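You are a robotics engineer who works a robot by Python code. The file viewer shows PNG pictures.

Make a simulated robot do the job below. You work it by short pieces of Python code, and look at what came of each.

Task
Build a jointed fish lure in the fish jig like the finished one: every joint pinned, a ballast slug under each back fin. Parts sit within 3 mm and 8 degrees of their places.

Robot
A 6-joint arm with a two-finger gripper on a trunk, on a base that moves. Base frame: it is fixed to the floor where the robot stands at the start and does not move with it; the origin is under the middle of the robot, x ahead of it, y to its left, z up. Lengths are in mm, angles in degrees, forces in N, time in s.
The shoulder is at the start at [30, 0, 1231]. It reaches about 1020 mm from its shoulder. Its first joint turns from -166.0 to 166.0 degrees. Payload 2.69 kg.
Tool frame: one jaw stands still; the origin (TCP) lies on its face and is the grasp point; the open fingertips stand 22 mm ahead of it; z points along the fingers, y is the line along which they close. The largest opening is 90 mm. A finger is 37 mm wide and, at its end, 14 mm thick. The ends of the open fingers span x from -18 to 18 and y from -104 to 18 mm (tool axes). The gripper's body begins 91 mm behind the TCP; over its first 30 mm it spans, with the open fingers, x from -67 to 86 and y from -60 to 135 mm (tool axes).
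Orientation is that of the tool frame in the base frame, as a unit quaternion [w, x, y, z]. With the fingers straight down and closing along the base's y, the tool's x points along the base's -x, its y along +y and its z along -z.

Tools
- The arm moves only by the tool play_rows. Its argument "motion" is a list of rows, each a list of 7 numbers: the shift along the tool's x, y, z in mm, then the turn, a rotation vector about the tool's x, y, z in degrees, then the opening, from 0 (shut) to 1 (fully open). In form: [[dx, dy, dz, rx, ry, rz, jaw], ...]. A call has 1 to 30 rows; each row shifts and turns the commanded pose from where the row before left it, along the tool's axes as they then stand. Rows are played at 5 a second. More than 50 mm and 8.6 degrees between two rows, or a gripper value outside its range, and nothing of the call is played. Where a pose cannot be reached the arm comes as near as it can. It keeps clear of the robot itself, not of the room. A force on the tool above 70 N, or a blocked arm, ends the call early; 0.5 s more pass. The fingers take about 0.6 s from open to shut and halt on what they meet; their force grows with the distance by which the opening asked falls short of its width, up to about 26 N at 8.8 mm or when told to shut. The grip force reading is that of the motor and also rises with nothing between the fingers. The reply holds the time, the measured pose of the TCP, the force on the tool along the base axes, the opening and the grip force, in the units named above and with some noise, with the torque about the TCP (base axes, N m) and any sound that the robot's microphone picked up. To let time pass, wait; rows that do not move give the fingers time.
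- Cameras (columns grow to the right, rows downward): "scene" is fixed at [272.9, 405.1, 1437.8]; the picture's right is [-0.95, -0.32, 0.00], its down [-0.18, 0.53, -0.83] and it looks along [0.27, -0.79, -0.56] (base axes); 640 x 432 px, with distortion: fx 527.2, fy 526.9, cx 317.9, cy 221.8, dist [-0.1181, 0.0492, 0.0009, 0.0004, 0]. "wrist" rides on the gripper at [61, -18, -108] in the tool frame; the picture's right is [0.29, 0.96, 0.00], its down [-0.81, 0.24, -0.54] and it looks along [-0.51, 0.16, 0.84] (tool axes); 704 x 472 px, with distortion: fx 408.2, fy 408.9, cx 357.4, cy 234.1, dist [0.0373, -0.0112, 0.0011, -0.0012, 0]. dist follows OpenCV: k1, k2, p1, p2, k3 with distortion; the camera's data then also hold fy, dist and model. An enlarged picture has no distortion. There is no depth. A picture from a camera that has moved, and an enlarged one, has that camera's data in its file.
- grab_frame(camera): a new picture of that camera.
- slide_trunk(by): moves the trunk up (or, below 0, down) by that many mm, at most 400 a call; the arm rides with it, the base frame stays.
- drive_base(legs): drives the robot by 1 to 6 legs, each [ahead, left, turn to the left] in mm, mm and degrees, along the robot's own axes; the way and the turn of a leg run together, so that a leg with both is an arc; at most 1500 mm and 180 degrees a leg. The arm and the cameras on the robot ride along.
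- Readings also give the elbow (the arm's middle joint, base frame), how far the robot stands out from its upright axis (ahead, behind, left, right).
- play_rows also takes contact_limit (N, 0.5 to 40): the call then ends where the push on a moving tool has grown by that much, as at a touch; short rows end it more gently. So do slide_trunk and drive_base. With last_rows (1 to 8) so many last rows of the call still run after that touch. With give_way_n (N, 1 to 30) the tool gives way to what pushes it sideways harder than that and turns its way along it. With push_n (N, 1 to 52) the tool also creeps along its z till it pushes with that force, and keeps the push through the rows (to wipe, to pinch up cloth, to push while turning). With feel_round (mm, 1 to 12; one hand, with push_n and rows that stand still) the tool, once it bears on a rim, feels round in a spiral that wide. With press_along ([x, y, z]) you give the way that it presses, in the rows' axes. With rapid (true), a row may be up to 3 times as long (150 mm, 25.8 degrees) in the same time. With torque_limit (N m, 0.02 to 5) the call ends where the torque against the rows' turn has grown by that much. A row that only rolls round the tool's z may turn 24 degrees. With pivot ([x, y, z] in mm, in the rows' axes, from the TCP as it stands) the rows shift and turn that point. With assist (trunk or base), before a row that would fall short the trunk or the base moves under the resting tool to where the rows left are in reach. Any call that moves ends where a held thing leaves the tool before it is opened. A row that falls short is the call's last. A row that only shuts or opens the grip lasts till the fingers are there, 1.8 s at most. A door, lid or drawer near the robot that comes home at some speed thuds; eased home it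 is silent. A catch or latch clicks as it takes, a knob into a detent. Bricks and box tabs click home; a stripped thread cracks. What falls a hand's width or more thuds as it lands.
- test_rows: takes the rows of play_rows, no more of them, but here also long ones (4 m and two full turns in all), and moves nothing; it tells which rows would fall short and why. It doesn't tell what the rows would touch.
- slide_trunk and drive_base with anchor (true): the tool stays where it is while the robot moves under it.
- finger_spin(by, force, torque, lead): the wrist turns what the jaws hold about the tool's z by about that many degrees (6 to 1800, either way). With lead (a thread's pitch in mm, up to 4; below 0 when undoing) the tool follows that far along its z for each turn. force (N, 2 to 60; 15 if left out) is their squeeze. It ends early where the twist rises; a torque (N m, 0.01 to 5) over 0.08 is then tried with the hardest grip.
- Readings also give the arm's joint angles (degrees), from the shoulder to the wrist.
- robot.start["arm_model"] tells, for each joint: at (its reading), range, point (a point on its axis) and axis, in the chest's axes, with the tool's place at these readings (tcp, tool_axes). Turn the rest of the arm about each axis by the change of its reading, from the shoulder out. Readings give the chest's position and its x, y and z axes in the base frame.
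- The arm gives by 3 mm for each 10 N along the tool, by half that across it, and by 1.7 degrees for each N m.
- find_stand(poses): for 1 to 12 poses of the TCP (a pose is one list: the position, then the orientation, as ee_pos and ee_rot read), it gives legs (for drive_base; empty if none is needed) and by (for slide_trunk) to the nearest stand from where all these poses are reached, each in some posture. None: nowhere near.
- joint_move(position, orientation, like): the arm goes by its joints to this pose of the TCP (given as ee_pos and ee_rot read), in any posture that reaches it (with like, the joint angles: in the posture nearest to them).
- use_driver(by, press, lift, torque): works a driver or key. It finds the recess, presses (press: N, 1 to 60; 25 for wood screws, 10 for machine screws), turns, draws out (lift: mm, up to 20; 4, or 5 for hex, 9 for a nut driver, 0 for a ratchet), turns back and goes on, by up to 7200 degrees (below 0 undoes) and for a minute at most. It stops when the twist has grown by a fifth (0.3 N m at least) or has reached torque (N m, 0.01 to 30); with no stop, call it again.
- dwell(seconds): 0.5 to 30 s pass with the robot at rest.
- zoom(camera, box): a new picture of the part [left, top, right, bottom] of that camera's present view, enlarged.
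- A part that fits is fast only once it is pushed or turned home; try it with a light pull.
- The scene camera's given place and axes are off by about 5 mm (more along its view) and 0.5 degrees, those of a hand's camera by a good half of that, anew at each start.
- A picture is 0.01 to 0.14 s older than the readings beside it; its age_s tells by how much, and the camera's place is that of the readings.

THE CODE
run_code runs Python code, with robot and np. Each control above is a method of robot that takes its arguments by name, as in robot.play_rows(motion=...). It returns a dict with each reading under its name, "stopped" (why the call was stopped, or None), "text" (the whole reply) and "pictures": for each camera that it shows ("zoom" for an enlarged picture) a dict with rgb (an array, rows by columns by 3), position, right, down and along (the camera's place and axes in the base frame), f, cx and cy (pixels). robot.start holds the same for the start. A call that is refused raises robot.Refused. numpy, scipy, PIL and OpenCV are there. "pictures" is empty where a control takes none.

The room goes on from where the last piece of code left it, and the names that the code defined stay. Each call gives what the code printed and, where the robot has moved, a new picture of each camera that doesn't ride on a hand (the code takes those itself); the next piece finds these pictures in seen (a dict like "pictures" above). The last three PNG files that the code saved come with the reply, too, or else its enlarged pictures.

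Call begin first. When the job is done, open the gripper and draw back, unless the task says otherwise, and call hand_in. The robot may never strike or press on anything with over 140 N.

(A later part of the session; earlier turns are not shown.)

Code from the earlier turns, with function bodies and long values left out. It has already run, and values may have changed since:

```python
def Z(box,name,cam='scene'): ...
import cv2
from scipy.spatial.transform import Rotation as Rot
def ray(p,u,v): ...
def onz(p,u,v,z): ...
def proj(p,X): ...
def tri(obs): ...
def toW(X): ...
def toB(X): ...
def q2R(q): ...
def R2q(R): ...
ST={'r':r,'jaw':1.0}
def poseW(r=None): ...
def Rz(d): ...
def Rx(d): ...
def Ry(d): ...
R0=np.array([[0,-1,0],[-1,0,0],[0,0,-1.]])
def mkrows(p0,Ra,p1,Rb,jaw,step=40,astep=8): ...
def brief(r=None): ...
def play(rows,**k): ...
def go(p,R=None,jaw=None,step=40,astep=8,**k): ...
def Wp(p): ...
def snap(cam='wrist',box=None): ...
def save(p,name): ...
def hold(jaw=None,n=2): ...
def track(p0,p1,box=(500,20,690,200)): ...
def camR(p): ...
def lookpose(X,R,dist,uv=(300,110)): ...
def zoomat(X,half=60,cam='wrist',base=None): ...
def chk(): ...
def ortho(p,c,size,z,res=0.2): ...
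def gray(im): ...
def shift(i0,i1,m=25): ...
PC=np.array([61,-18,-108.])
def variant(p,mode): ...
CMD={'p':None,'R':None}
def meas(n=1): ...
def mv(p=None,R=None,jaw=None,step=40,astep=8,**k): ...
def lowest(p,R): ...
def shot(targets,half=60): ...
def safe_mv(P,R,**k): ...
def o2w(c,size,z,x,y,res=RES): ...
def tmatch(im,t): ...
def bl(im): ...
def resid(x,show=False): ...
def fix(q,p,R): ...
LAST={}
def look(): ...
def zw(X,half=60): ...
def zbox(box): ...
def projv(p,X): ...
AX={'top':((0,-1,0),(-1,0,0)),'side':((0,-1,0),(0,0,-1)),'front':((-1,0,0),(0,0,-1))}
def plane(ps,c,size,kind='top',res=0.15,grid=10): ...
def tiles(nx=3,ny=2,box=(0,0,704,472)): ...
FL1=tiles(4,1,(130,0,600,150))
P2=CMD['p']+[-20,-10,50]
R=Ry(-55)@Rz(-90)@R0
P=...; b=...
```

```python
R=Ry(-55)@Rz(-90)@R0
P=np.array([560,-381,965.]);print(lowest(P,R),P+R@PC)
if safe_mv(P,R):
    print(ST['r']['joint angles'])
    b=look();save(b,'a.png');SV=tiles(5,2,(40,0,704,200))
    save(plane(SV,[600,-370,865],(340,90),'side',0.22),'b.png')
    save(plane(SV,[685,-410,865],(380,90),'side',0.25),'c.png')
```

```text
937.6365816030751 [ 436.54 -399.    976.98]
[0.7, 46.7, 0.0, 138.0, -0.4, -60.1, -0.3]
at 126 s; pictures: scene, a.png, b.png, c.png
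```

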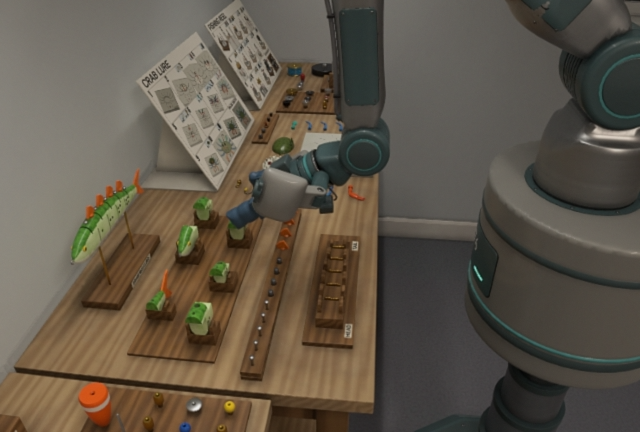

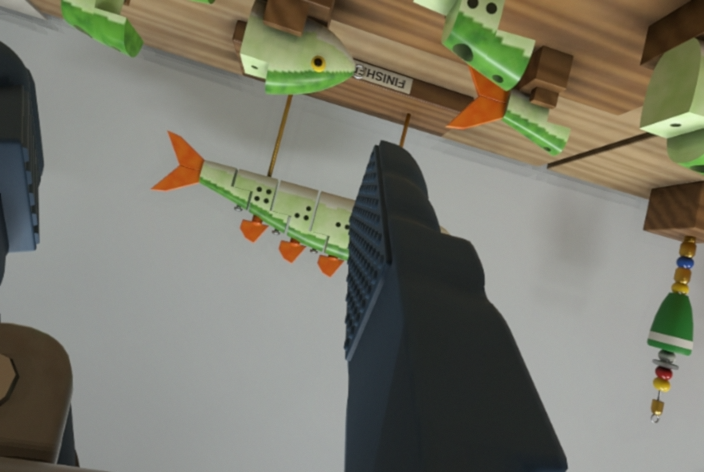

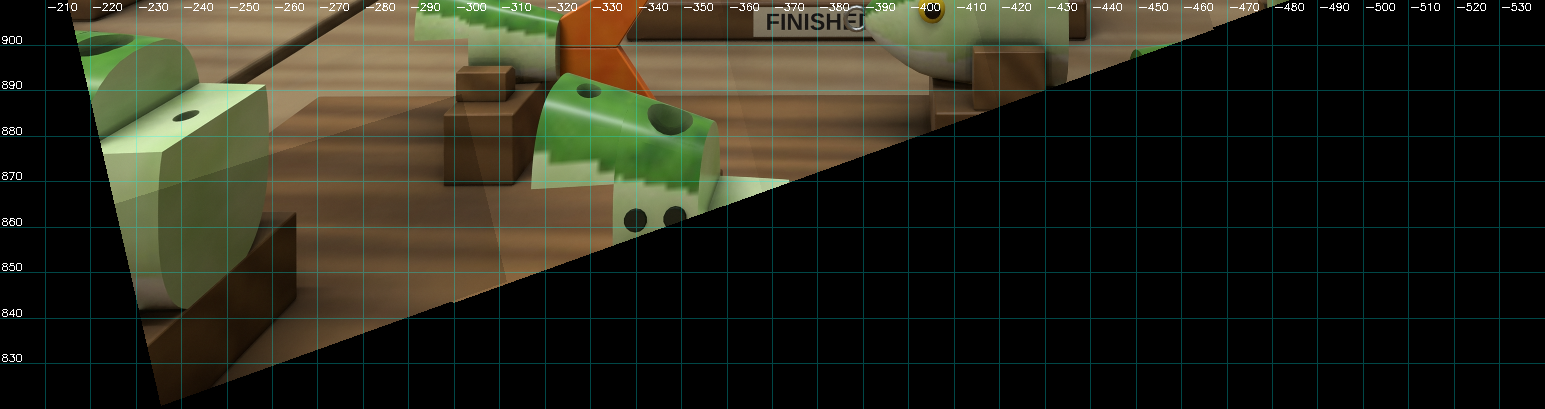

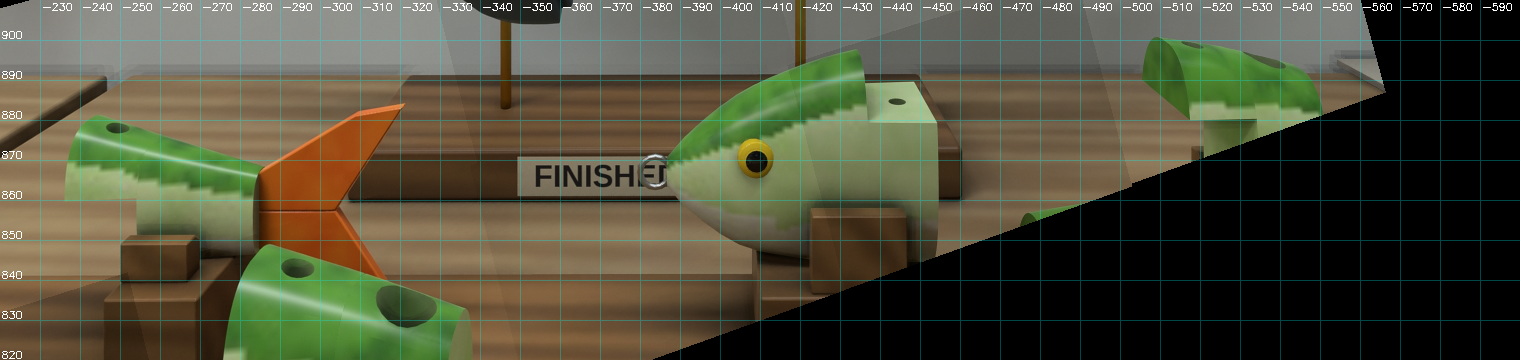

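```python
R=Ry(-25)@Rz(-90)@R0
P=np.array([520,-378,985.]);print(lowest(P,R),P+R@PC)
if safe_mv(P,R):
    print(ST['r']['joint angles'])
    b=look();save(b,'a.png');SV2=tiles(5,2,(40,0,704,260))
    save(plane(SV2,[600,-370,865],(340,90),'side',0.22),'b.png')
R=Rz(-90)@R0
P=np.array([480,-378,1000.])
if safe_mv(P,R):
    print(ST['r']['joint angles'])
    b=look();save(b,'c.png');SV3=tiles(5,2,(40,0,704,260))
```

```text
957.4540999738612 [ 419.07 -396.   1057.1 ]
[0.3, 32.0, 0.0, 132.9, 1.4, -10.3, -1.5]
[0.4, 31.2, 0.0, 122.3, 0.1, 26.5, -0.2]
at 130 s; pictures: scene, a.png, b.png, c.png
```

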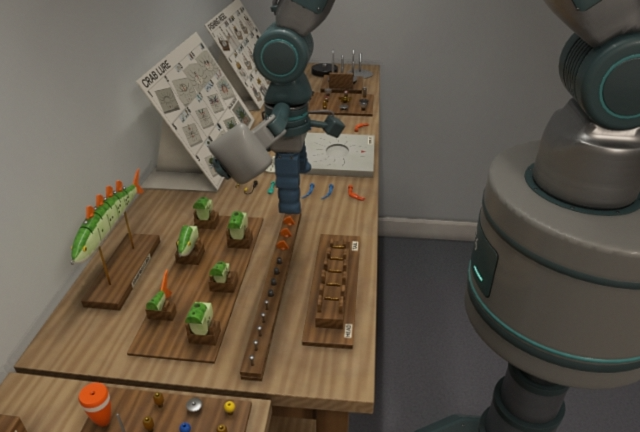

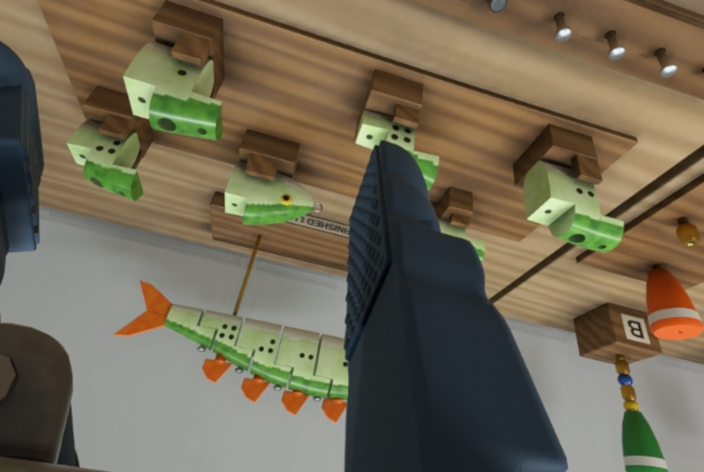

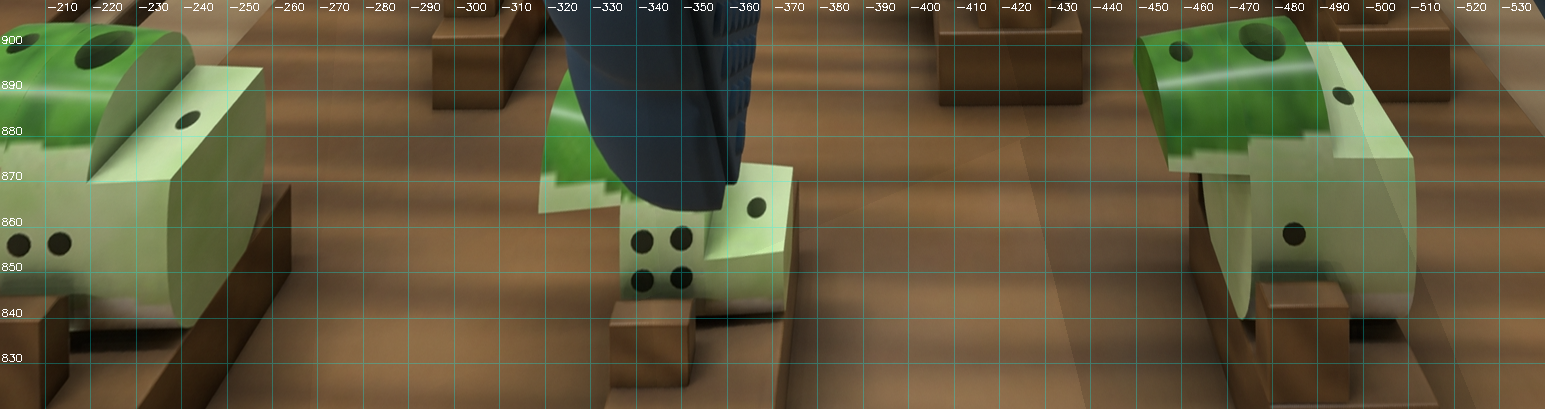

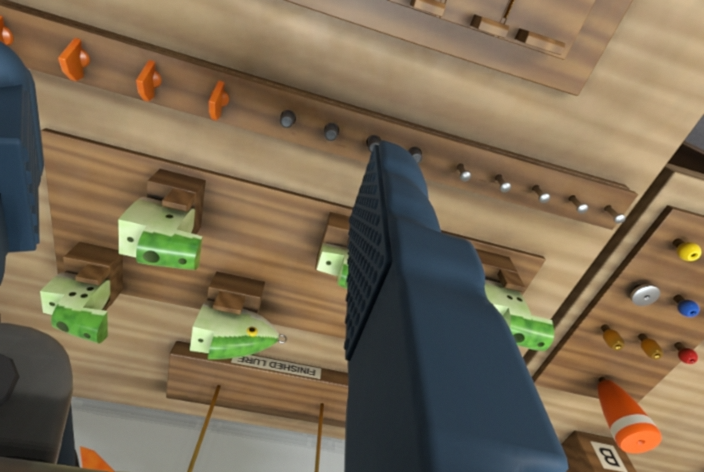

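```python
JV=[]
def survey(P,R,box=(40,0,704,260),nx=4,ny=2):
    if not safe_mv(P,R): return None
    b=look();return {'b':b,'t':tiles(nx,ny,box)}
R=Ry(12)@R0   # lean
for R,tgt,dist,uv in((Rx(-22)@R0,[403,-380,845],270,(270,150)),(Ry(-25)@Rx(-22)@R0,[403,-380,845],270,(270,150)),(Ry(35)@Rx(-22)@R0,[403,-380,845],270,(270,150))):
    P=lookpose(tgt,R,dist,uv);print(P,lowest(P,R),P+R@PC)
```

```text
[ 358.98 -369.44  990.7 ] 963.5580696922935 [ 376.98 -385.54 1113.69]
[ 301.53 -369.44  958.44] 926.238440950473 [ 265.86 -385.54 1077.51]
[ 450.51 -369.44  989.6 ] 907.7151597263502 [ 535.8  -385.54 1080.02]
at 130 s; pictures: none, as the robot has not moved
```

```python
J1=survey([385,-385,975],Rx(-22)@R0,(150,0,450,400),2,3)
save(J1['b'],'a.png')
J2=survey([460,-385,1005],Ry(35)@Rx(-22)@R0,(120,0,420,400),2,3)
save(J2['b'],'b.png')
save(np.vstack([plane(J1['t'],[403,-380,848],(260,80),'top',0.18),plane(J2['t'],[403,-380,848],(260,80),'top',0.18)]),'c.png')
```

```text
at 136 s; pictures: scene, a.png, b.png, c.png
```

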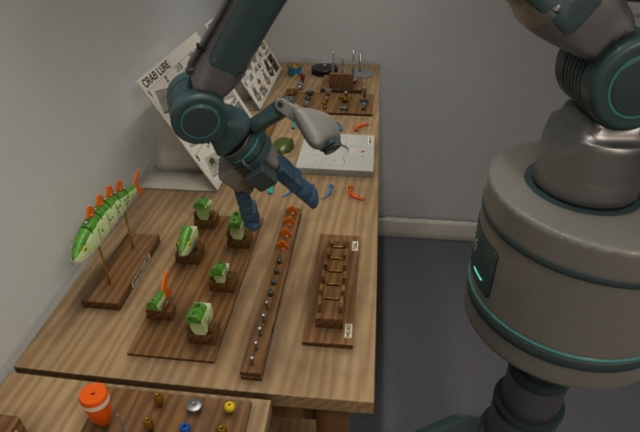

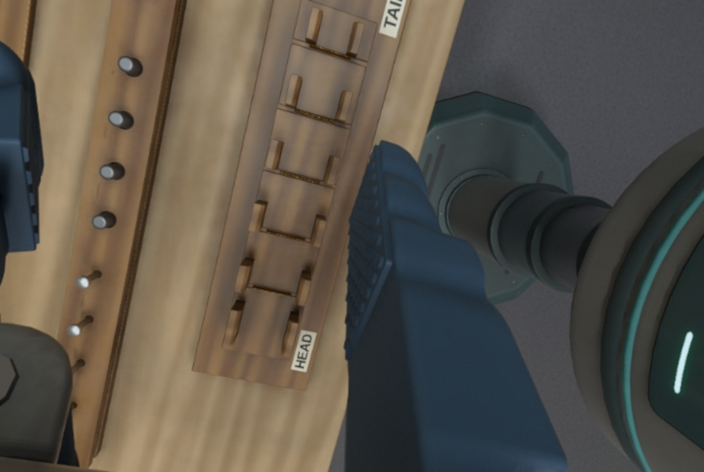

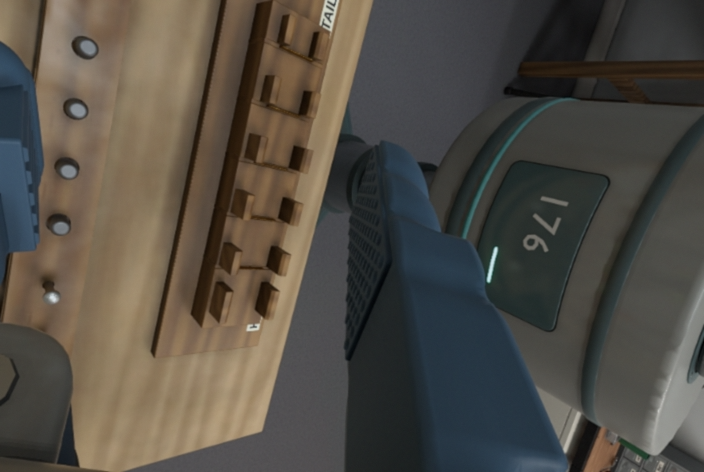

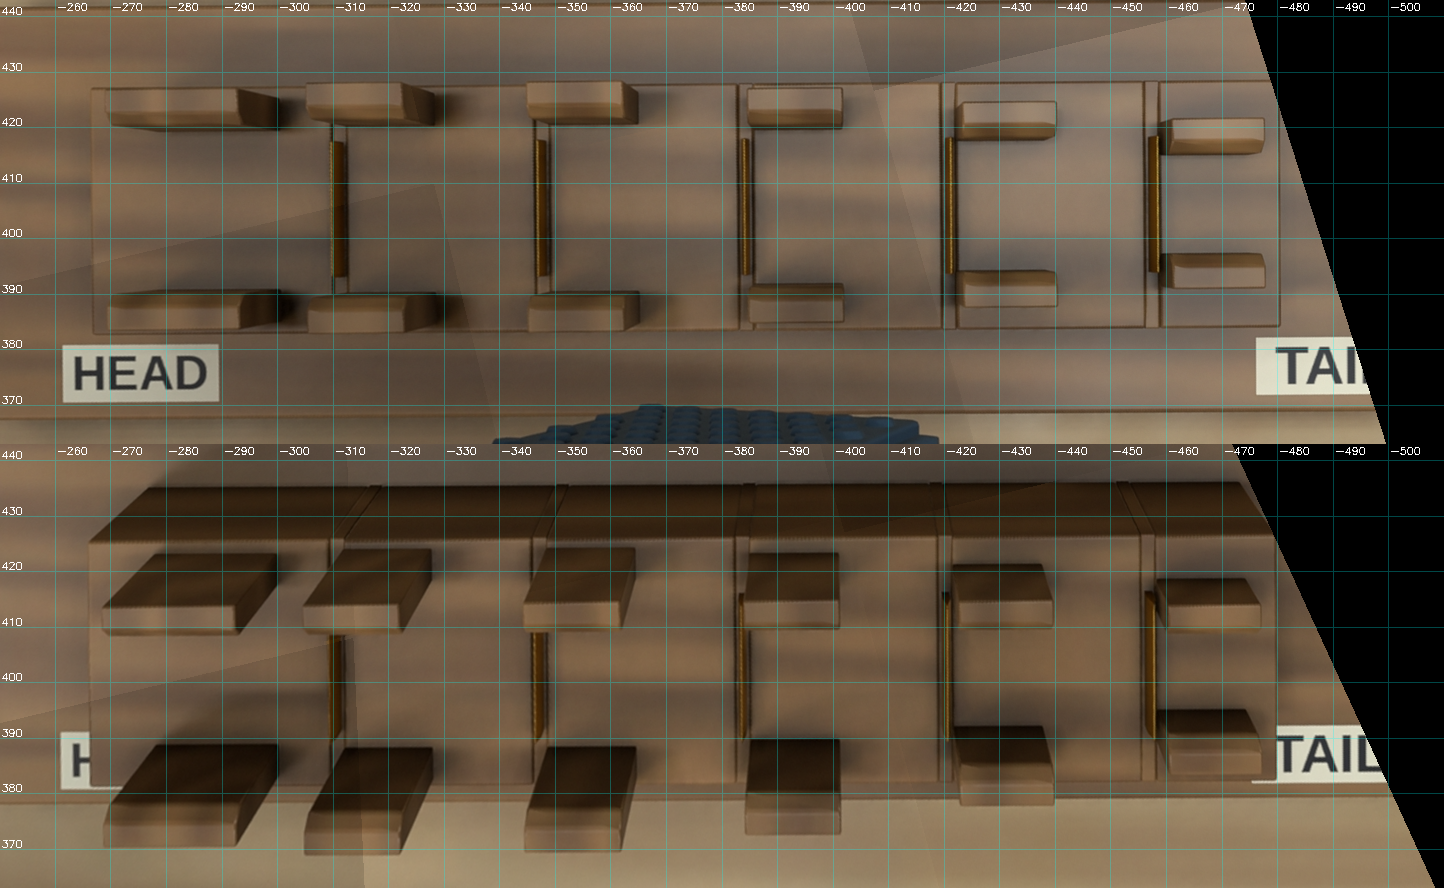

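```python
save(np.vstack([plane(J1['t'],[405,-380,851.2],(240,56),'top',0.16),plane(J2['t'],[405,-380,851.2],(240,56),'top',0.16)]),'a.png')
PARTS={'s2':[600,-222,880],'tail':[685,-270,870],'s4':[600,-347,872],'head':[685,-425,880],'s3':[685,-535,878],'s1':[600,-482,882]}
PV={n:[] for n in PARTS}
mv([500,-300,1030],R0)
for n,X in PARTS.items():
    P=lookpose(X,R0,215,(295,70));P[2]=max(P[2],975)
    if safe_mv(P,R0):
        look();PV[n].append(zw(X,80))
R=Ry(-12)@Rz(-60)@R0
mv([560,-480,1020],R)
for n in ['s1','s3','head','s4','tail','s2']:
    X=PARTS[n];P=lookpose(X,R,225,(270,130));P[2]+=max(0,945-lowest(P,R))
    if safe_mv(P,R):
        look();PV[n].append(zw(X,80))
for k,f_ in((0,'b.png'),(1,'c.png')):
    ims=[plane(PV[n][k],PARTS[n],(90,60),'top',0.18) for n in PARTS]
    save(np.vstack([np.hstack(ims[:3]),np.hstack(ims[3:])]),f_)
for n in PV: print(n,[v['position'] for v in PV[n]])
```

```text
s2 [array([ 579.83, -267.54, 1093.49]), array([ 479.75, -239.66, 1068.2 ])]
tail [array([ 665.75, -315.16, 1086.46]), array([ 563.53, -288.05, 1068.21])]
s4 [array([ 581.38, -392.81, 1086.06]), array([ 478.91, -363.2 , 1068.38])]
head [array([ 666.83, -469.53, 1089.71]), array([ 563.4 , -442.67, 1069.49])]
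s3 [array([ 665.31, -580.47, 1088.13]), array([ 563.41, -554.95, 1069.02])]
s1 [array([ 580.98, -523.95, 1091.33]), array([ 477.18, -499.94, 1070.68])]
at 162 s; pictures: scene, a.png, b.png, c.png
```

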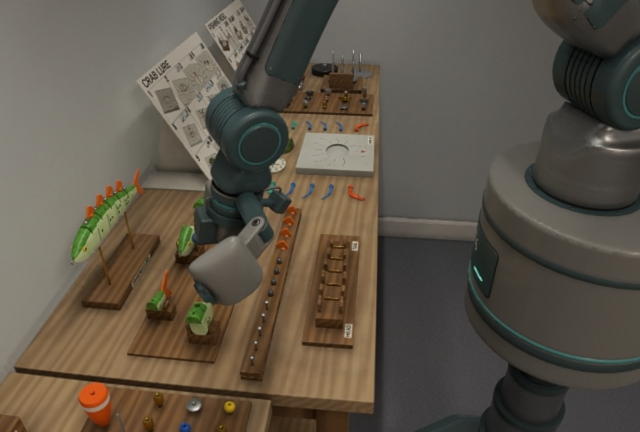

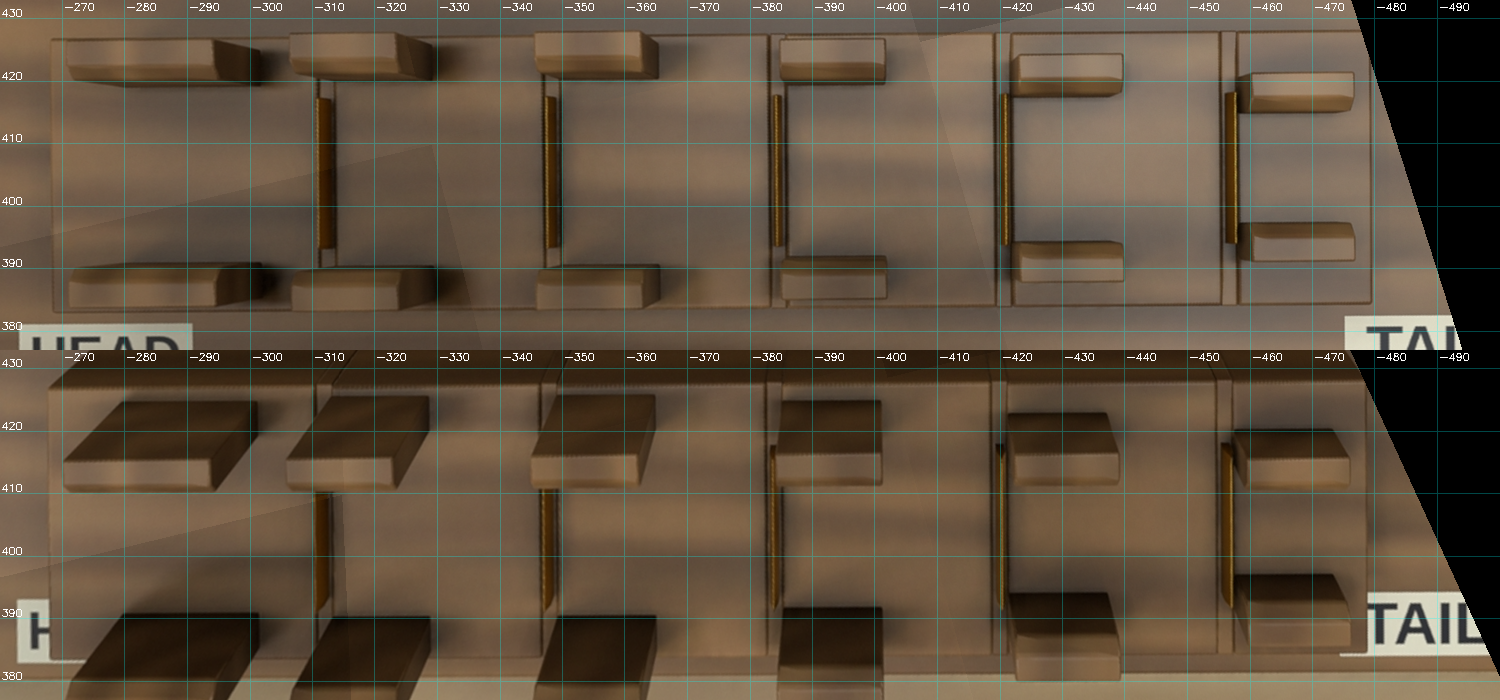

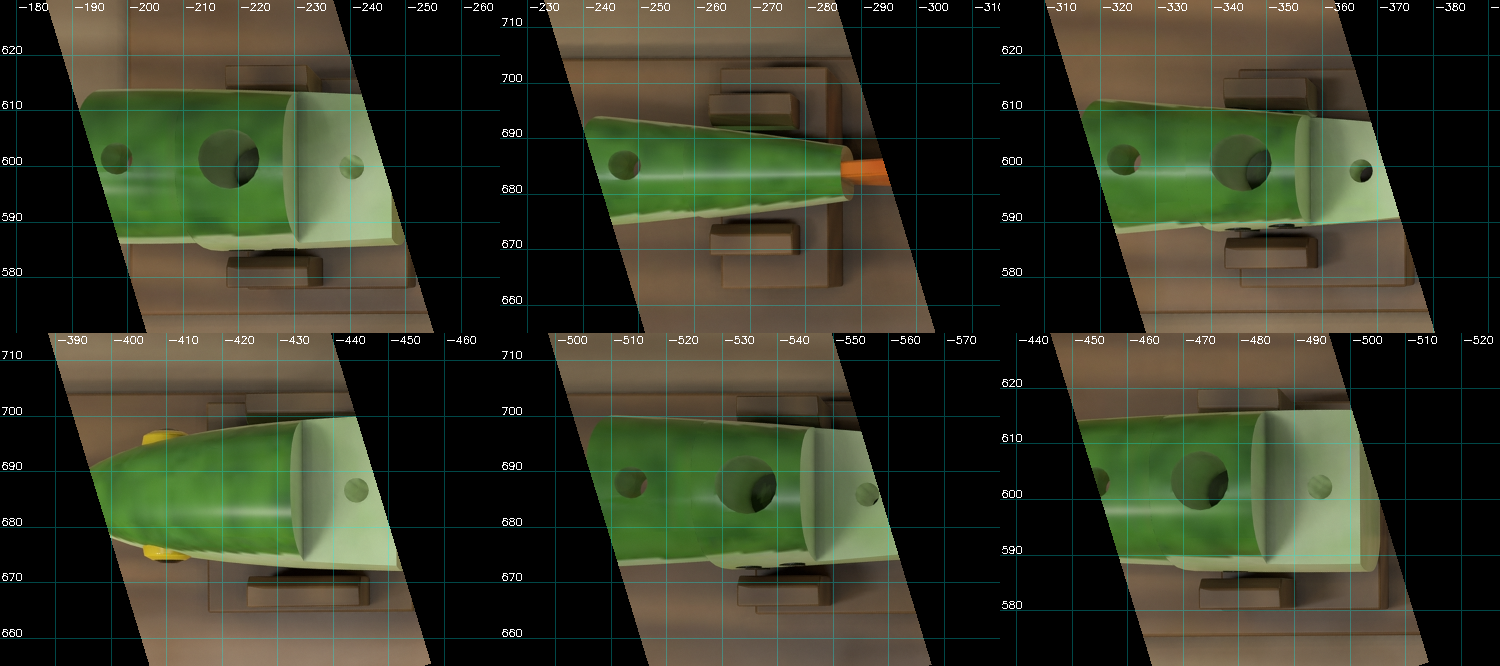

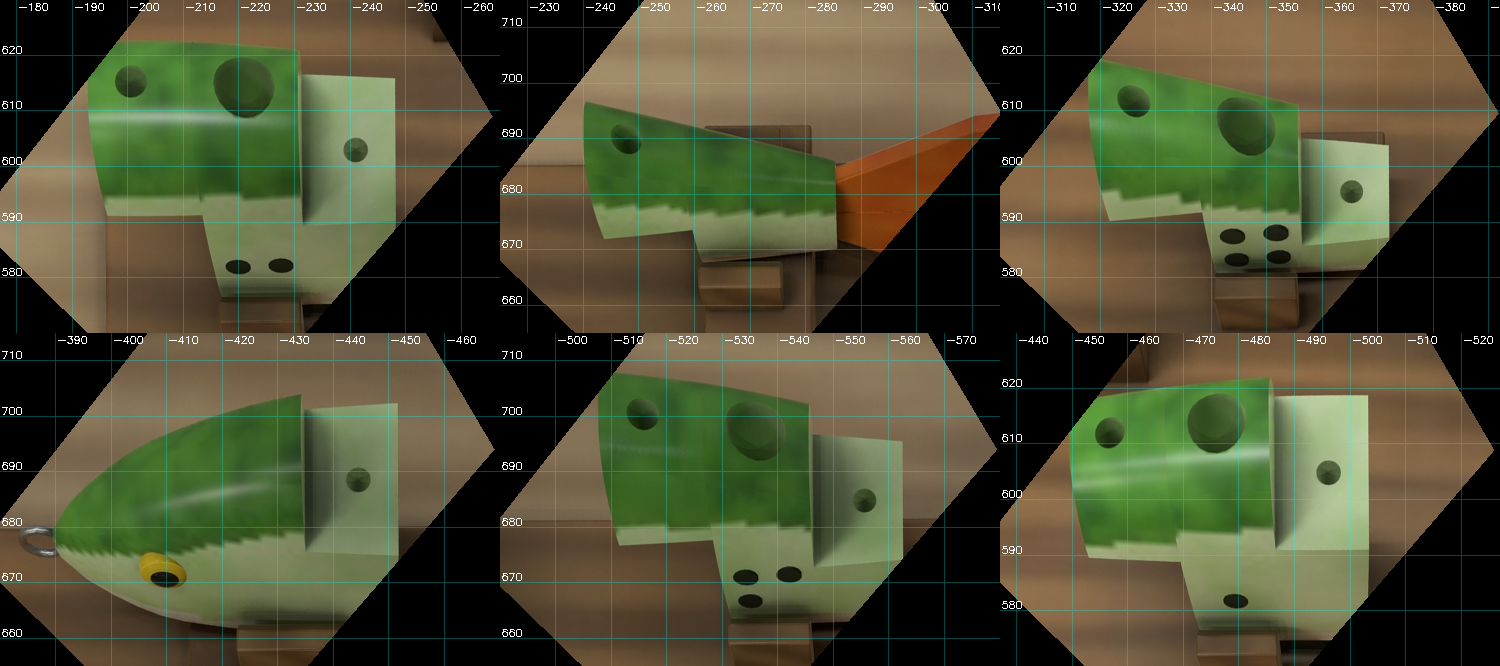

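```python
def p2w(c,size,kind,res,x,y):
    e1,e2=map(np.array,AX[kind]);n=int(size[0]/res);m=int(size[1]/res)
    return np.array(c,float)+(x-(n-1)/2)*res*e1+(y-(m-1)/2)*res*e2
def trip(obs):
    A=np.zeros((3,3));b=np.zeros(3);rs=[]
    for o,X in obs:
        d=X-o;d=d/np.linalg.norm(d);M=np.eye(3)-np.outer(d,d);A+=M;b+=M@o;rs.append((o,M))
    X=np.linalg.solve(A,b);return X,np.array([np.linalg.norm(M@(X-o)) for o,M in rs])
pix={'s2':{'f':((116.5,159),(131,81.5)),'p':((229,158.5),(244,87)),'r':((351.5,167),(355.5,150))},
'tail':{'f':((624.5,165.5),(626,139))},
's4':{'f':((1123.5,160),(1133.5,101)),'p':((1240.5,162),(1246,126)),'r':((1361,171),(1351.5,191.5))},
'head':{'r':((356,490),(358,479.5)),'top':((290,486),(301,398))},
's3':{'f':((631,483),(642.5,414)),'p':((746,485),(756,431)),'r':((867,494),(864,500.5))},
's1':{'f':((1093.5,482),(1109.5,433)),'p':((1199.5,481),(1216,423)),'r':((1319.5,487),(1328.5,472.5))}}
HO={}
for n in pix:
    HO[n]={}
    for k,pp in pix[n].items():
        X,e=trip([(PV[n][i]['position'],p2w(PARTS[n],(90,60),'top',0.18,pp[i][0]%500,pp[i][1]%333)) for i in(0,1)])
        HO[n][k]=X;print(n,k,X,e)
ims=[plane(PV[n][1],[ (HO[n].get('r',HO[n].get('f')))[0],PARTS[n][1],872],(90,66),'side',0.18) for n in PARTS]
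save(np.vstack([np.hstack(ims[:3]),np.hstack(ims[3:])]),'a.png')
```

```text
s2 f [ 599.01 -205.36  902.5 ] [0.02 0.02]
s2 p [ 599.25 -223.11  900.94] [0.03 0.03]
s2 r [ 599.31 -241.05  885.45] [0.01 0.01]
tail f [ 684.41 -249.78  878.36] [0.32 0.32]
s4 f [ 599.5  -329.76  889.88] [0.27 0.27]
s4 p [ 599.77 -347.59  883.21] [0.27 0.27]
s4 r [ 599.83 -365.79  864.35] [0.37 0.37]
head r [ 686.32 -444.53  883.3 ] [0.04 0.04]
head top [ 685.11 -435.96  904.2 ] [0.63 0.63]
s3 f [ 685.72 -520.01  898.28] [0.11 0.11]
s3 p [ 685.82 -537.85  894.26] [0.08 0.08]
s3 r [ 686.16 -555.75  875.69] [0.14 0.14]
s1 f [ 601.34 -459.62  897.11] [0.63 0.63]
s1 p [ 601.3  -477.71  899.36] [0.48 0.48]
s1 r [ 601.54 -495.82  887.01] [0.52 0.52]
at 162 s; pictures: a.png
```

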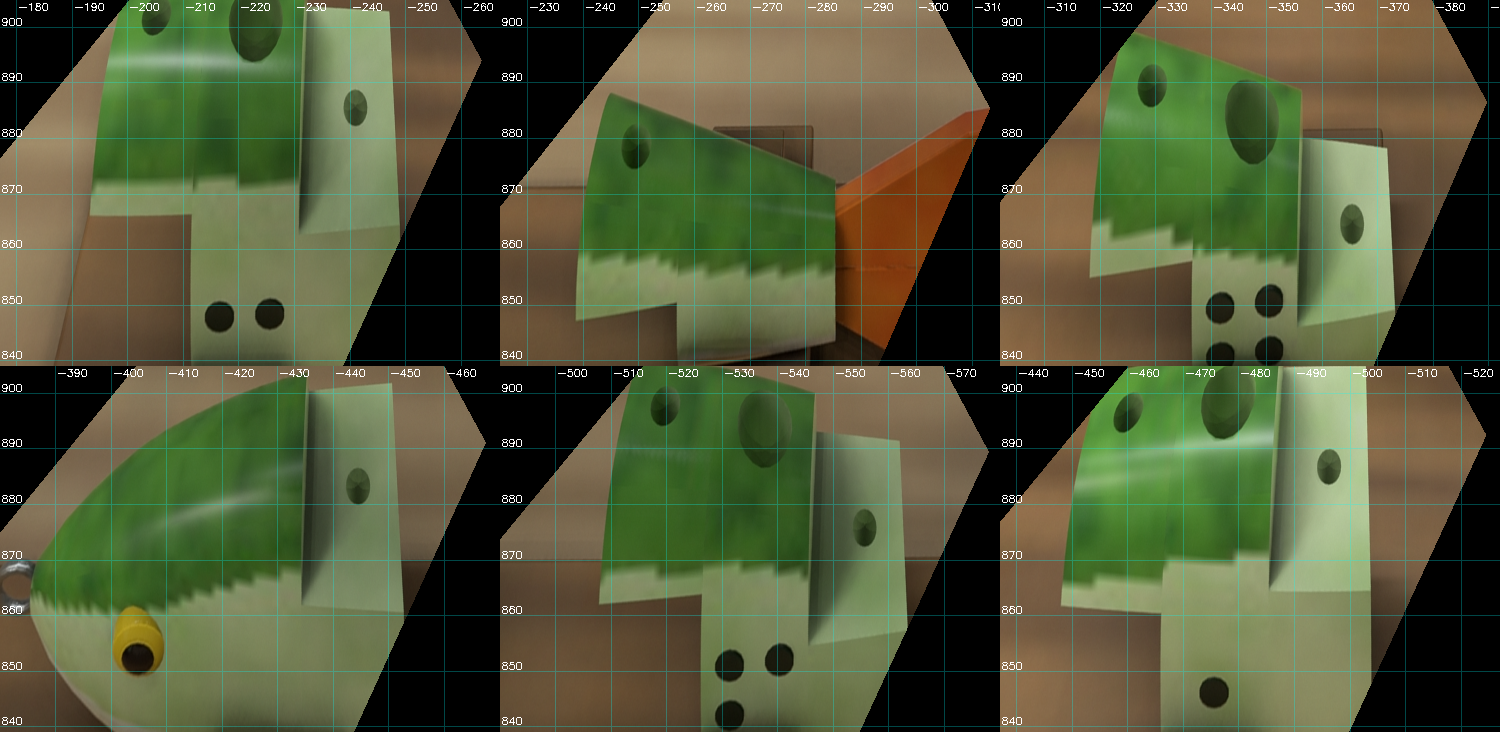

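```python
YAW=0.32
RG=Rz(YAW)@R0
def resync():
    p,R,b=meas();CMD['p']=p;CMD['R']=R if np.linalg.norm(Rot.from_matrix(R@CMD['R'].T).as_rotvec(degrees=True))>0.7 else CMD['R'];return p
def creep(d,step=1.0,lim=2.5,quiet=False):
    d=np.array(d,float);R=CMD['R'].copy();p1=CMD['p']+d
    rows=mkrows(CMD['p'],R,p1,R,ST['jaw'],step)
    for i in range(0,len(rows),30):
        r=robot.play_rows(motion=rows[i:i+30],contact_limit=lim);ST['r']=r
        if r['stopped']: break
    if r['stopped']:
        F=toW(r['contact_force']);p=resync()
        if not quiet: print('  touch:',r['stopped'][:90],'p',p,'F',F,'mean',toW(ST['r']['mean force']))
        return True
    CMD['p']=p1;return False
def F():
    ST['r']=robot.dwell(seconds=0.6);return toW(ST['r']['mean force'])
mv([470,-260,1000],RG,jaw=0.1)
mv([445,-185,865],RG);print(F())
creep([0,0,-30]);print(ST['r']['text'])
mv(CMD['p']+[0,0,10])
creep([0,0,-14],0.6)
mv(CMD['p']+[0,0,20])
```

```text
[ 0.05 -0.11  0.31]
  touch: stopped in row 24: the force on the tool changed by as much as was asked; the commanded po p [ 444.21 -185.76  841.7 ] F [ 0.32 -0.38  1.5 ] mean [-0.24  0.62  1.12]
time_s: 171.5
ee_pos: [474.0, -82.8, 841.8]
ee_rot: [-0.002, 0.782, -0.623, 0.0]
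contact_force: [-1.2, 1.2, 1.5]
mean force: [-0.37, 0.55, 1.12]
wrist_torque: [0.02, 0.01, 0.0]
gripper_width: 10.1
grip_force: 0.1
joint angles: [-24.6, 53.0, 0.0, 117.0, 0.3, 9.8, -65.6]
elbow: [388.9, -147.7, 1443.5]
trunk travel left (down, up): [-300.0, 240.0]
robot x, y, heading: [83.4, -364.5, 12.7]
stands out: [504.0, 270.0, 283.0, 270.0]
chest position: [85.7, -365.7, 1230.8]
chest axes: [[0.9749, 0.2228, -0.003], [-0.2228, 0.9749, -0.0013], [0.0026, 0.0019, 1.0]]
  touch: stopped in row 19: the force on the tool changed by as much as was asked; the commanded po p [ 445.4  -185.75  841.88] F [-0.41  0.91  1.9 ] mean [-0.37 -0.45  2.19]
at 178 s; pictures: scene
```

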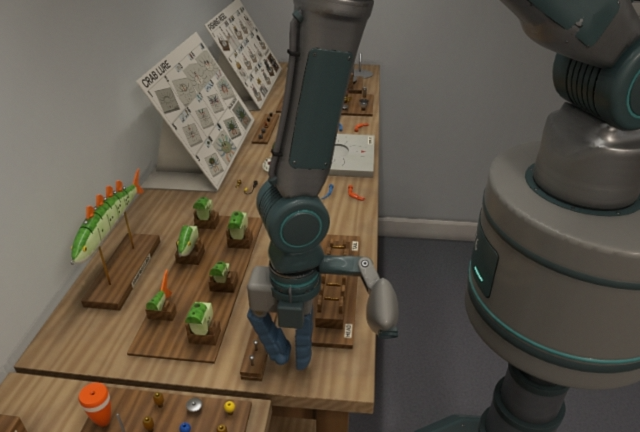

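```python
def RT(phi,roll=0): return Rz(YAW+roll)@Ry(phi)@R0
PROBE=[]
mv([385,-188,865],RG)
for jaw,phi in((0.1,12),(0.1,20),(0.1,28),(0.04,28),(0.04,20),(0.2,20),(0.3,12)):
    mv([385,-188,858],RT(phi),jaw=jaw);hold(None,2)
    mv([385,-188,849])
    if creep([0,0,-20],1.0,2.5,True):
        p,R,b=meas();f=F();tq=toW(ST['r']['wrist_torque'])
        ph=np.degrees(np.arctan2(-R[0,2],-R[2,2]))
        print(jaw,ST['r']['gripper_width'],'phi',round(ph,2),'depth',round(p[2]-819.8,2),'fixed tip alone',round(22*np.cos(np.radians(ph)),2),f,tq)
        PROBE.append((ST['r']['gripper_width'],ph,p[2]-819.8))
    mv(CMD['p']+[0,0,12])
mv([400,-200,950],RG)
```

```text
0.1 10.1 phi 11.92 depth 21.84 fixed tip alone 21.53 [-0.12  0.53  0.58] [ 0.02 -0.    0.02]
0.1 10.1 phi 19.97 depth 20.37 fixed tip alone 20.68 [-0.01  0.78  1.28] [ 0.01 -0.03  0.  ]
0.1 9.1 phi 27.98 depth 21.0 fixed tip alone 19.43 [-0.22  1.    1.6 ] [ 0.04 -0.01  0.02]
0.04 3.6 phi 28.15 depth 19.3 fixed tip alone 19.4 [-0.1   0.87  0.94] [0.07 0.01 0.  ]
0.04 3.6 phi 20.06 depth 20.63 fixed tip alone 20.67 [0.15 0.63 1.09] [-0.   -0.01  0.01]
0.2 17.3 phi 20.1 depth 22.71 fixed tip alone 20.66 [-0.53  0.7   0.83] [ 0.04 -0.02 -0.01]
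0.3 26.6 phi 11.99 depth 23.07 fixed tip alone 21.52 [-0.19  0.57  1.08] [ 0.02 -0.01  0.05]
at 229 s; pictures: scene
```

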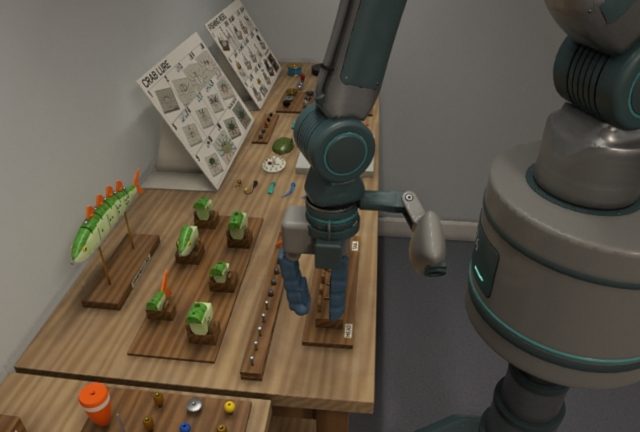

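```python
def circ(p,X,r,rng=3.5,sign=1,res=0.06,slope=0.0,show=None):
    # circle on the plane z=X[2]+slope*(b-X[1]); sign=1: darker inside
    X=np.array(X,float);n=int((rng+r+1.5)/res);g=np.arange(-n,n+1)*res
    A,B=np.meshgrid(X[0]-g,X[1]-g,indexing='ij');Q=np.stack([A,B,X[2]+slope*(B-X[1])],-1)
    u,v=projv(p,Q);im=cv2.remap(p['rgb'],u.astype(np.float32),v.astype(np.float32),cv2.INTER_CUBIC,borderMode=cv2.BORDER_REPLICATE)
    gi=cv2.GaussianBlur(np.log(gray(im)+8),(0,0),1.5);gx=cv2.Sobel(gi,cv2.CV_32F,1,0);gy=cv2.Sobel(gi,cv2.CV_32F,0,1)
    mag=np.hypot(gx,gy);k=1/(mag+0.06);gx*=k;gy*=k
    m=int(r/res)+5;yy,xx=np.mgrid[-m:m+1,-m:m+1];rr=np.hypot(xx,yy)+1e-6;wt=np.exp(-0.5*((rr-r/res)/1.5)**2);wt/=wt.sum()
    sc=cv2.filter2D(gx,-1,(wt*xx/rr).astype(np.float32))+cv2.filter2D(gy,-1,(wt*yy/rr).astype(np.float32))
    sc=sc*sign;k=int(rng/res);sub=sc[n-k:n+k+1,n-k:n+k+1];i,j=np.unravel_index(np.argmax(sub),sub.shape)
    if show is not None:
        cv2.circle(im,(int(n-k+j),int(n-k+i)),int(round(r/res)),(255,0,0),1);show.append(im)
    return Q[n-k+i,n-k+j],float(sub[i,j])
def sview(X,half=45):
    return zoomat(X,half,'scene')
for n in('head','s1','s2','s4'):
    print(n,[ (rr,circ(PV[n][1],HO[n]['r'],rr)[1].__round__(2)) for rr in(1.9,2.0,2.1,2.2,2.3,2.4)])
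WID={'head':27.6,'s1':29.0,'s2':28.8,'s3':26.8,'s4':22.5}
hd=HO['head']['r']
Pg=np.array([hd[0]-13.8,hd[1]+6,847.5+42.5])
mv([600,-400,990],RG,jaw=0.46)
mv(Pg+[-3,0,50],RG);look();sh=[]
zz=zw(hd,70);X,sc_=circ(zz,hd,2.2,show=sh);print(X,sc_,LAST['p'],LAST['p']-CMD['p'])
save(LAST['b'],'a.png');save(zz,'b.png')
```

```text
head [(1.9, 0.6), (2.0, 0.76), (2.1, 0.88), (2.2, 0.88), (2.3, 0.77), (2.4, 0.53)]
s1 [(1.9, 0.65), (2.0, 0.84), (2.1, 0.92), (2.2, 0.91), (2.3, 0.77), (2.4, 0.49)]
s2 [(1.9, 0.63), (2.0, 0.84), (2.1, 0.91), (2.2, 0.88), (2.3, 0.71), (2.4, 0.45)]
s4 [(1.9, 0.65), (2.0, 0.85), (2.1, 0.92), (2.2, 0.9), (2.3, 0.74), (2.4, 0.46)]
[ 685.6  -445.67  883.3 ] 0.8378713726997375 [ 669.98 -435.41  938.89] [ 0.47  3.12 -1.11]
at 233 s; pictures: scene, a.png, b.png
```

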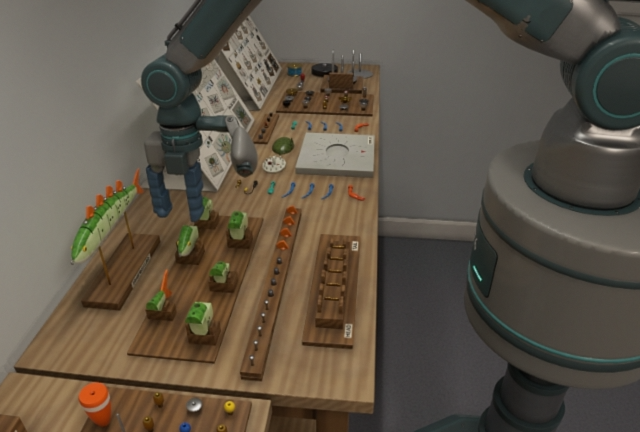

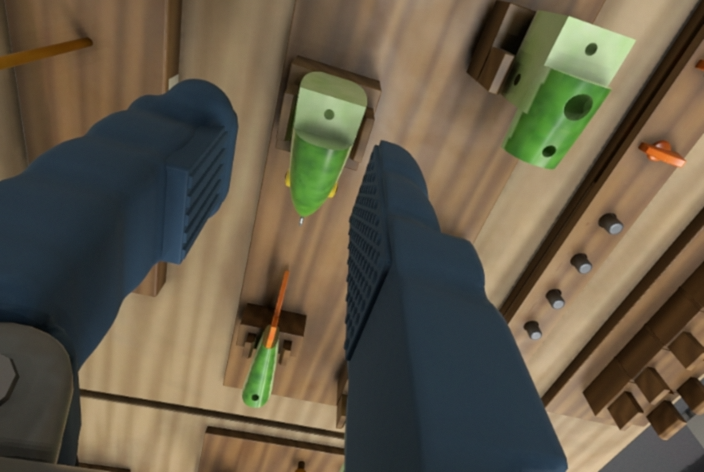

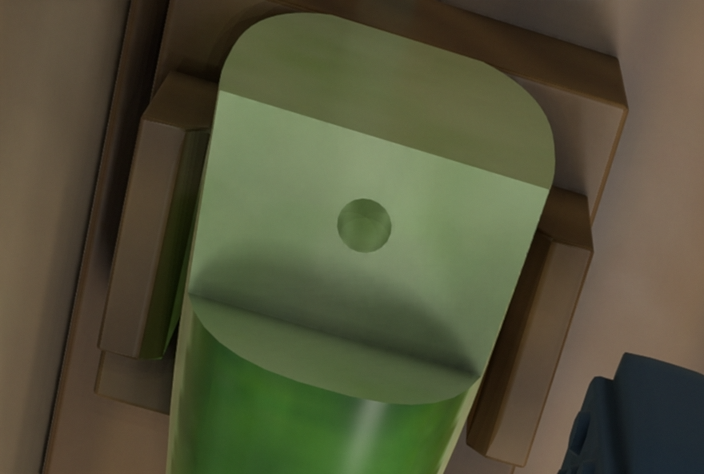

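```python
def goto(p,R=None,jaw=None,tol=0.55,n=3,step=40,verbose=False):
    p=np.array(p,float);R=CMD['R'].copy() if R is None else R
    mv(p,R,jaw,step=step)
    for i in range(n+1):
        look();e=LAST['p']-p;er=Rot.from_matrix(LAST['R']@R.T).as_rotvec(degrees=True)
        if verbose: print('   e',e,er)
        if i==n or (np.abs(e).max()<tol and np.abs(er).max()<0.3): break
        g=0.9 if np.abs(e).max()>1.5 else 0.6
        CMD['p']=p+g*e;CMD['R']=Rot.from_rotvec(0.6*er,degrees=True).as_matrix()@R
        mv(p,R)
    return e
XO=[]  # extra calibration observations
def addobs(name,pz,X):
    c=(X-pz['position'])@camR(pz);XO.append((pz['P'].copy(),pz['R'].copy(),name,c[:2]/c[2]))
addobs('head',zz,X)
for n in('head','s1','s2','s3','s4'):
    for v in PV[n]:
        X,sc_=circ(v,HO[n]['r'],2.15,1.5);addobs(n,v,X)
for dz in(35,18,0):
    e=goto(Pg+[-3,0,dz],RG,step=10,verbose=True)
    zz=zw(hd,70);X,sc_=circ(zz,hd,2.15);addobs('head',zz,X);print(dz,X,sc_,F())
save(LAST['b'],'a.png');save(zz,'b.png');save(sview(hd),'c.png')
```

```text
e [-0.27  3.22 -0.22] [ 0.01 -0.14 -0.22]
   e [-0.01 -0.58  0.24] [-0.03  0.02  0.24]
   e [-0.   -0.58  0.24] [-0.03  0.02  0.23]
   e [ 0.53 -0.39  0.46] [ 0.02 -0.03 -0.28]
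35 [ 686.62 -444.47  883.3 ] 0.7893133759498596 [ 0.02 -0.3  -0.27]
   e [-0.28 -0.98  0.44] [ 0.   -0.06 -0.3 ]
   e [ 1.67 -0.67 -0.47] [ 0.07 -0.02 -0.25]
   e [-0.81 -0.27  0.17] [-0.02  0.17  0.26]
   e [ 0.04  0.55 -0.26] [0.02 0.15 0.27]
18 [ 685.84 -444.65  883.3 ] 0.6420067548751831 [-0.53  0.06  0.11]
   e [-0.65 -0.44  0.48] [-0.    0.17  0.26]
   e [-0.2   0.01  0.02] [ 0.06 -0.4  -0.33]
   e [0.11 0.2  0.35] [ 0.11  0.22 -0.29]
0 [ 685.18 -444.41  883.3 ] 0.33858156204223633 [ 0.25  0.15 -0.2 ]
at 247 s; pictures: scene, a.png, b.png, c.png
```

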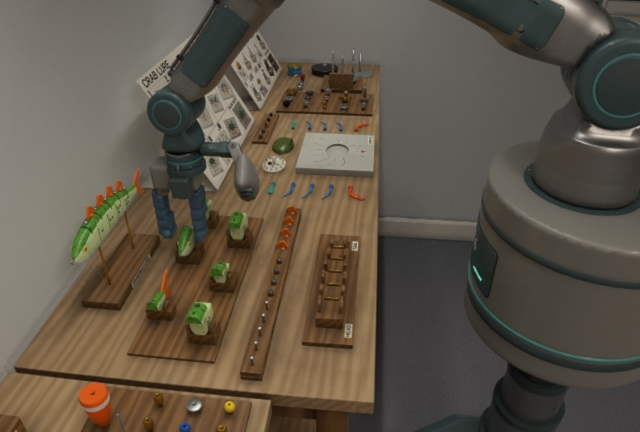

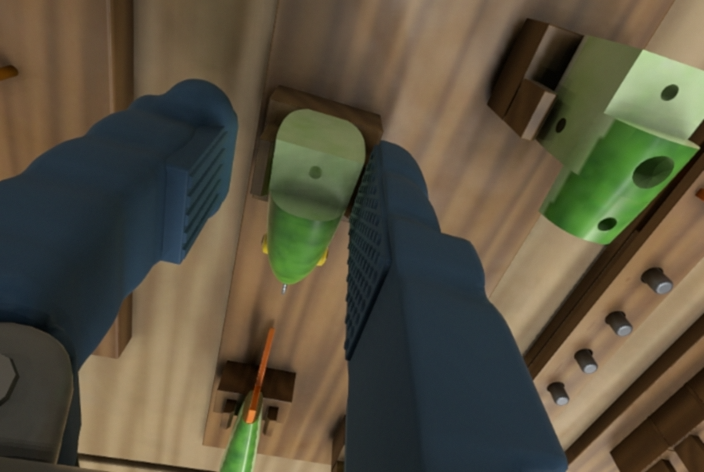

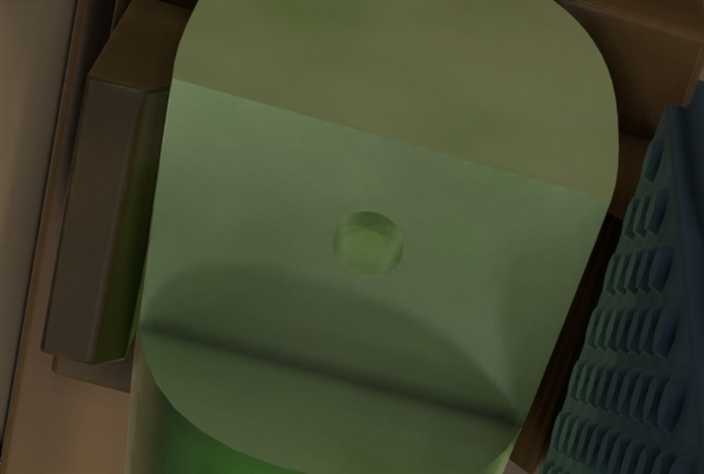

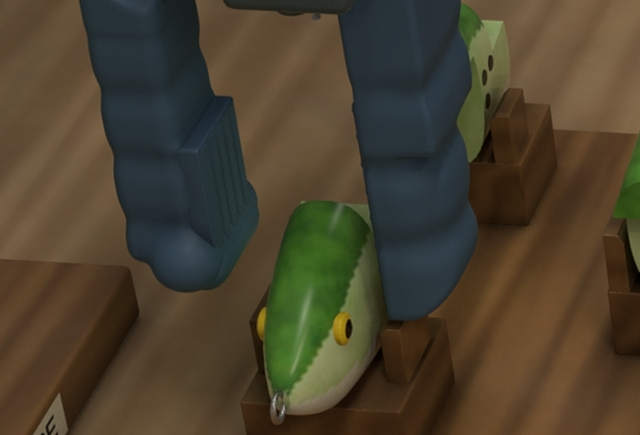

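```python
def overlay(p,pts,col=(255,0,0),im=None,closed=False):
    im=p['rgb'].copy() if im is None else im
    u,v=projv(p,np.array(pts,float))
    cv2.polylines(im,[np.round(np.stack([u,v],1)*8).astype(np.int32)],closed,col,1,cv2.LINE_AA,3);return im
def T2W(p,pts): return p['P']+np.array(pts,float)@p['R'].T
def W2T(p,X): return (np.array(X,float)-p['P'])@p['R']
print('hole in tool',W2T(zz,X))
zf=zbox([280,120,460,380]);im=overlay(zf,T2W(zf,[[18,0,-43],[18,0,22],[-18,0,22],[-18,0,-43]]),closed=True);save(im,'a.png')
mv(CMD['p']+[2.0,0,0]);print(F(),ST['r']['ee_pos'])
for w_ in(33,29,26,23):
    hold(w_/90,3);f=F();print(w_,ST['r']['gripper_width'],ST['r']['grip_force'],f,toW(ST['r']['wrist_torque']))
look();zz=zw(hd,70);X,sc_=circ(zz,hd,2.15);print(X,sc_,W2T(zz,X));save(zz,'b.png');save(sview(hd),'c.png')
```

```text
hole in tool [  6.11 -15.57   6.97]
[ 0.42  0.14 -0.44] [751.3, -279.9, 889.2]
33 32.9 0.0 [-0.24 -0.02  0.13] [-0.01  0.01  0.  ]
29 28.9 0.1 [-0.13 -0.    0.18] [0.01 0.04 0.02]
26 27.2 3.0 [0.07 0.06 0.16] [-0.02  0.01 -0.04]
23 26.9 9.4 [-0.05 -0.27  0.03] [-0.01  0.03 -0.02]
[ 685.06 -444.23  883.3 ] 0.2417248785495758 [  6.19 -12.77   7.12]
at 255 s; pictures: scene, a.png, b.png, c.png
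```

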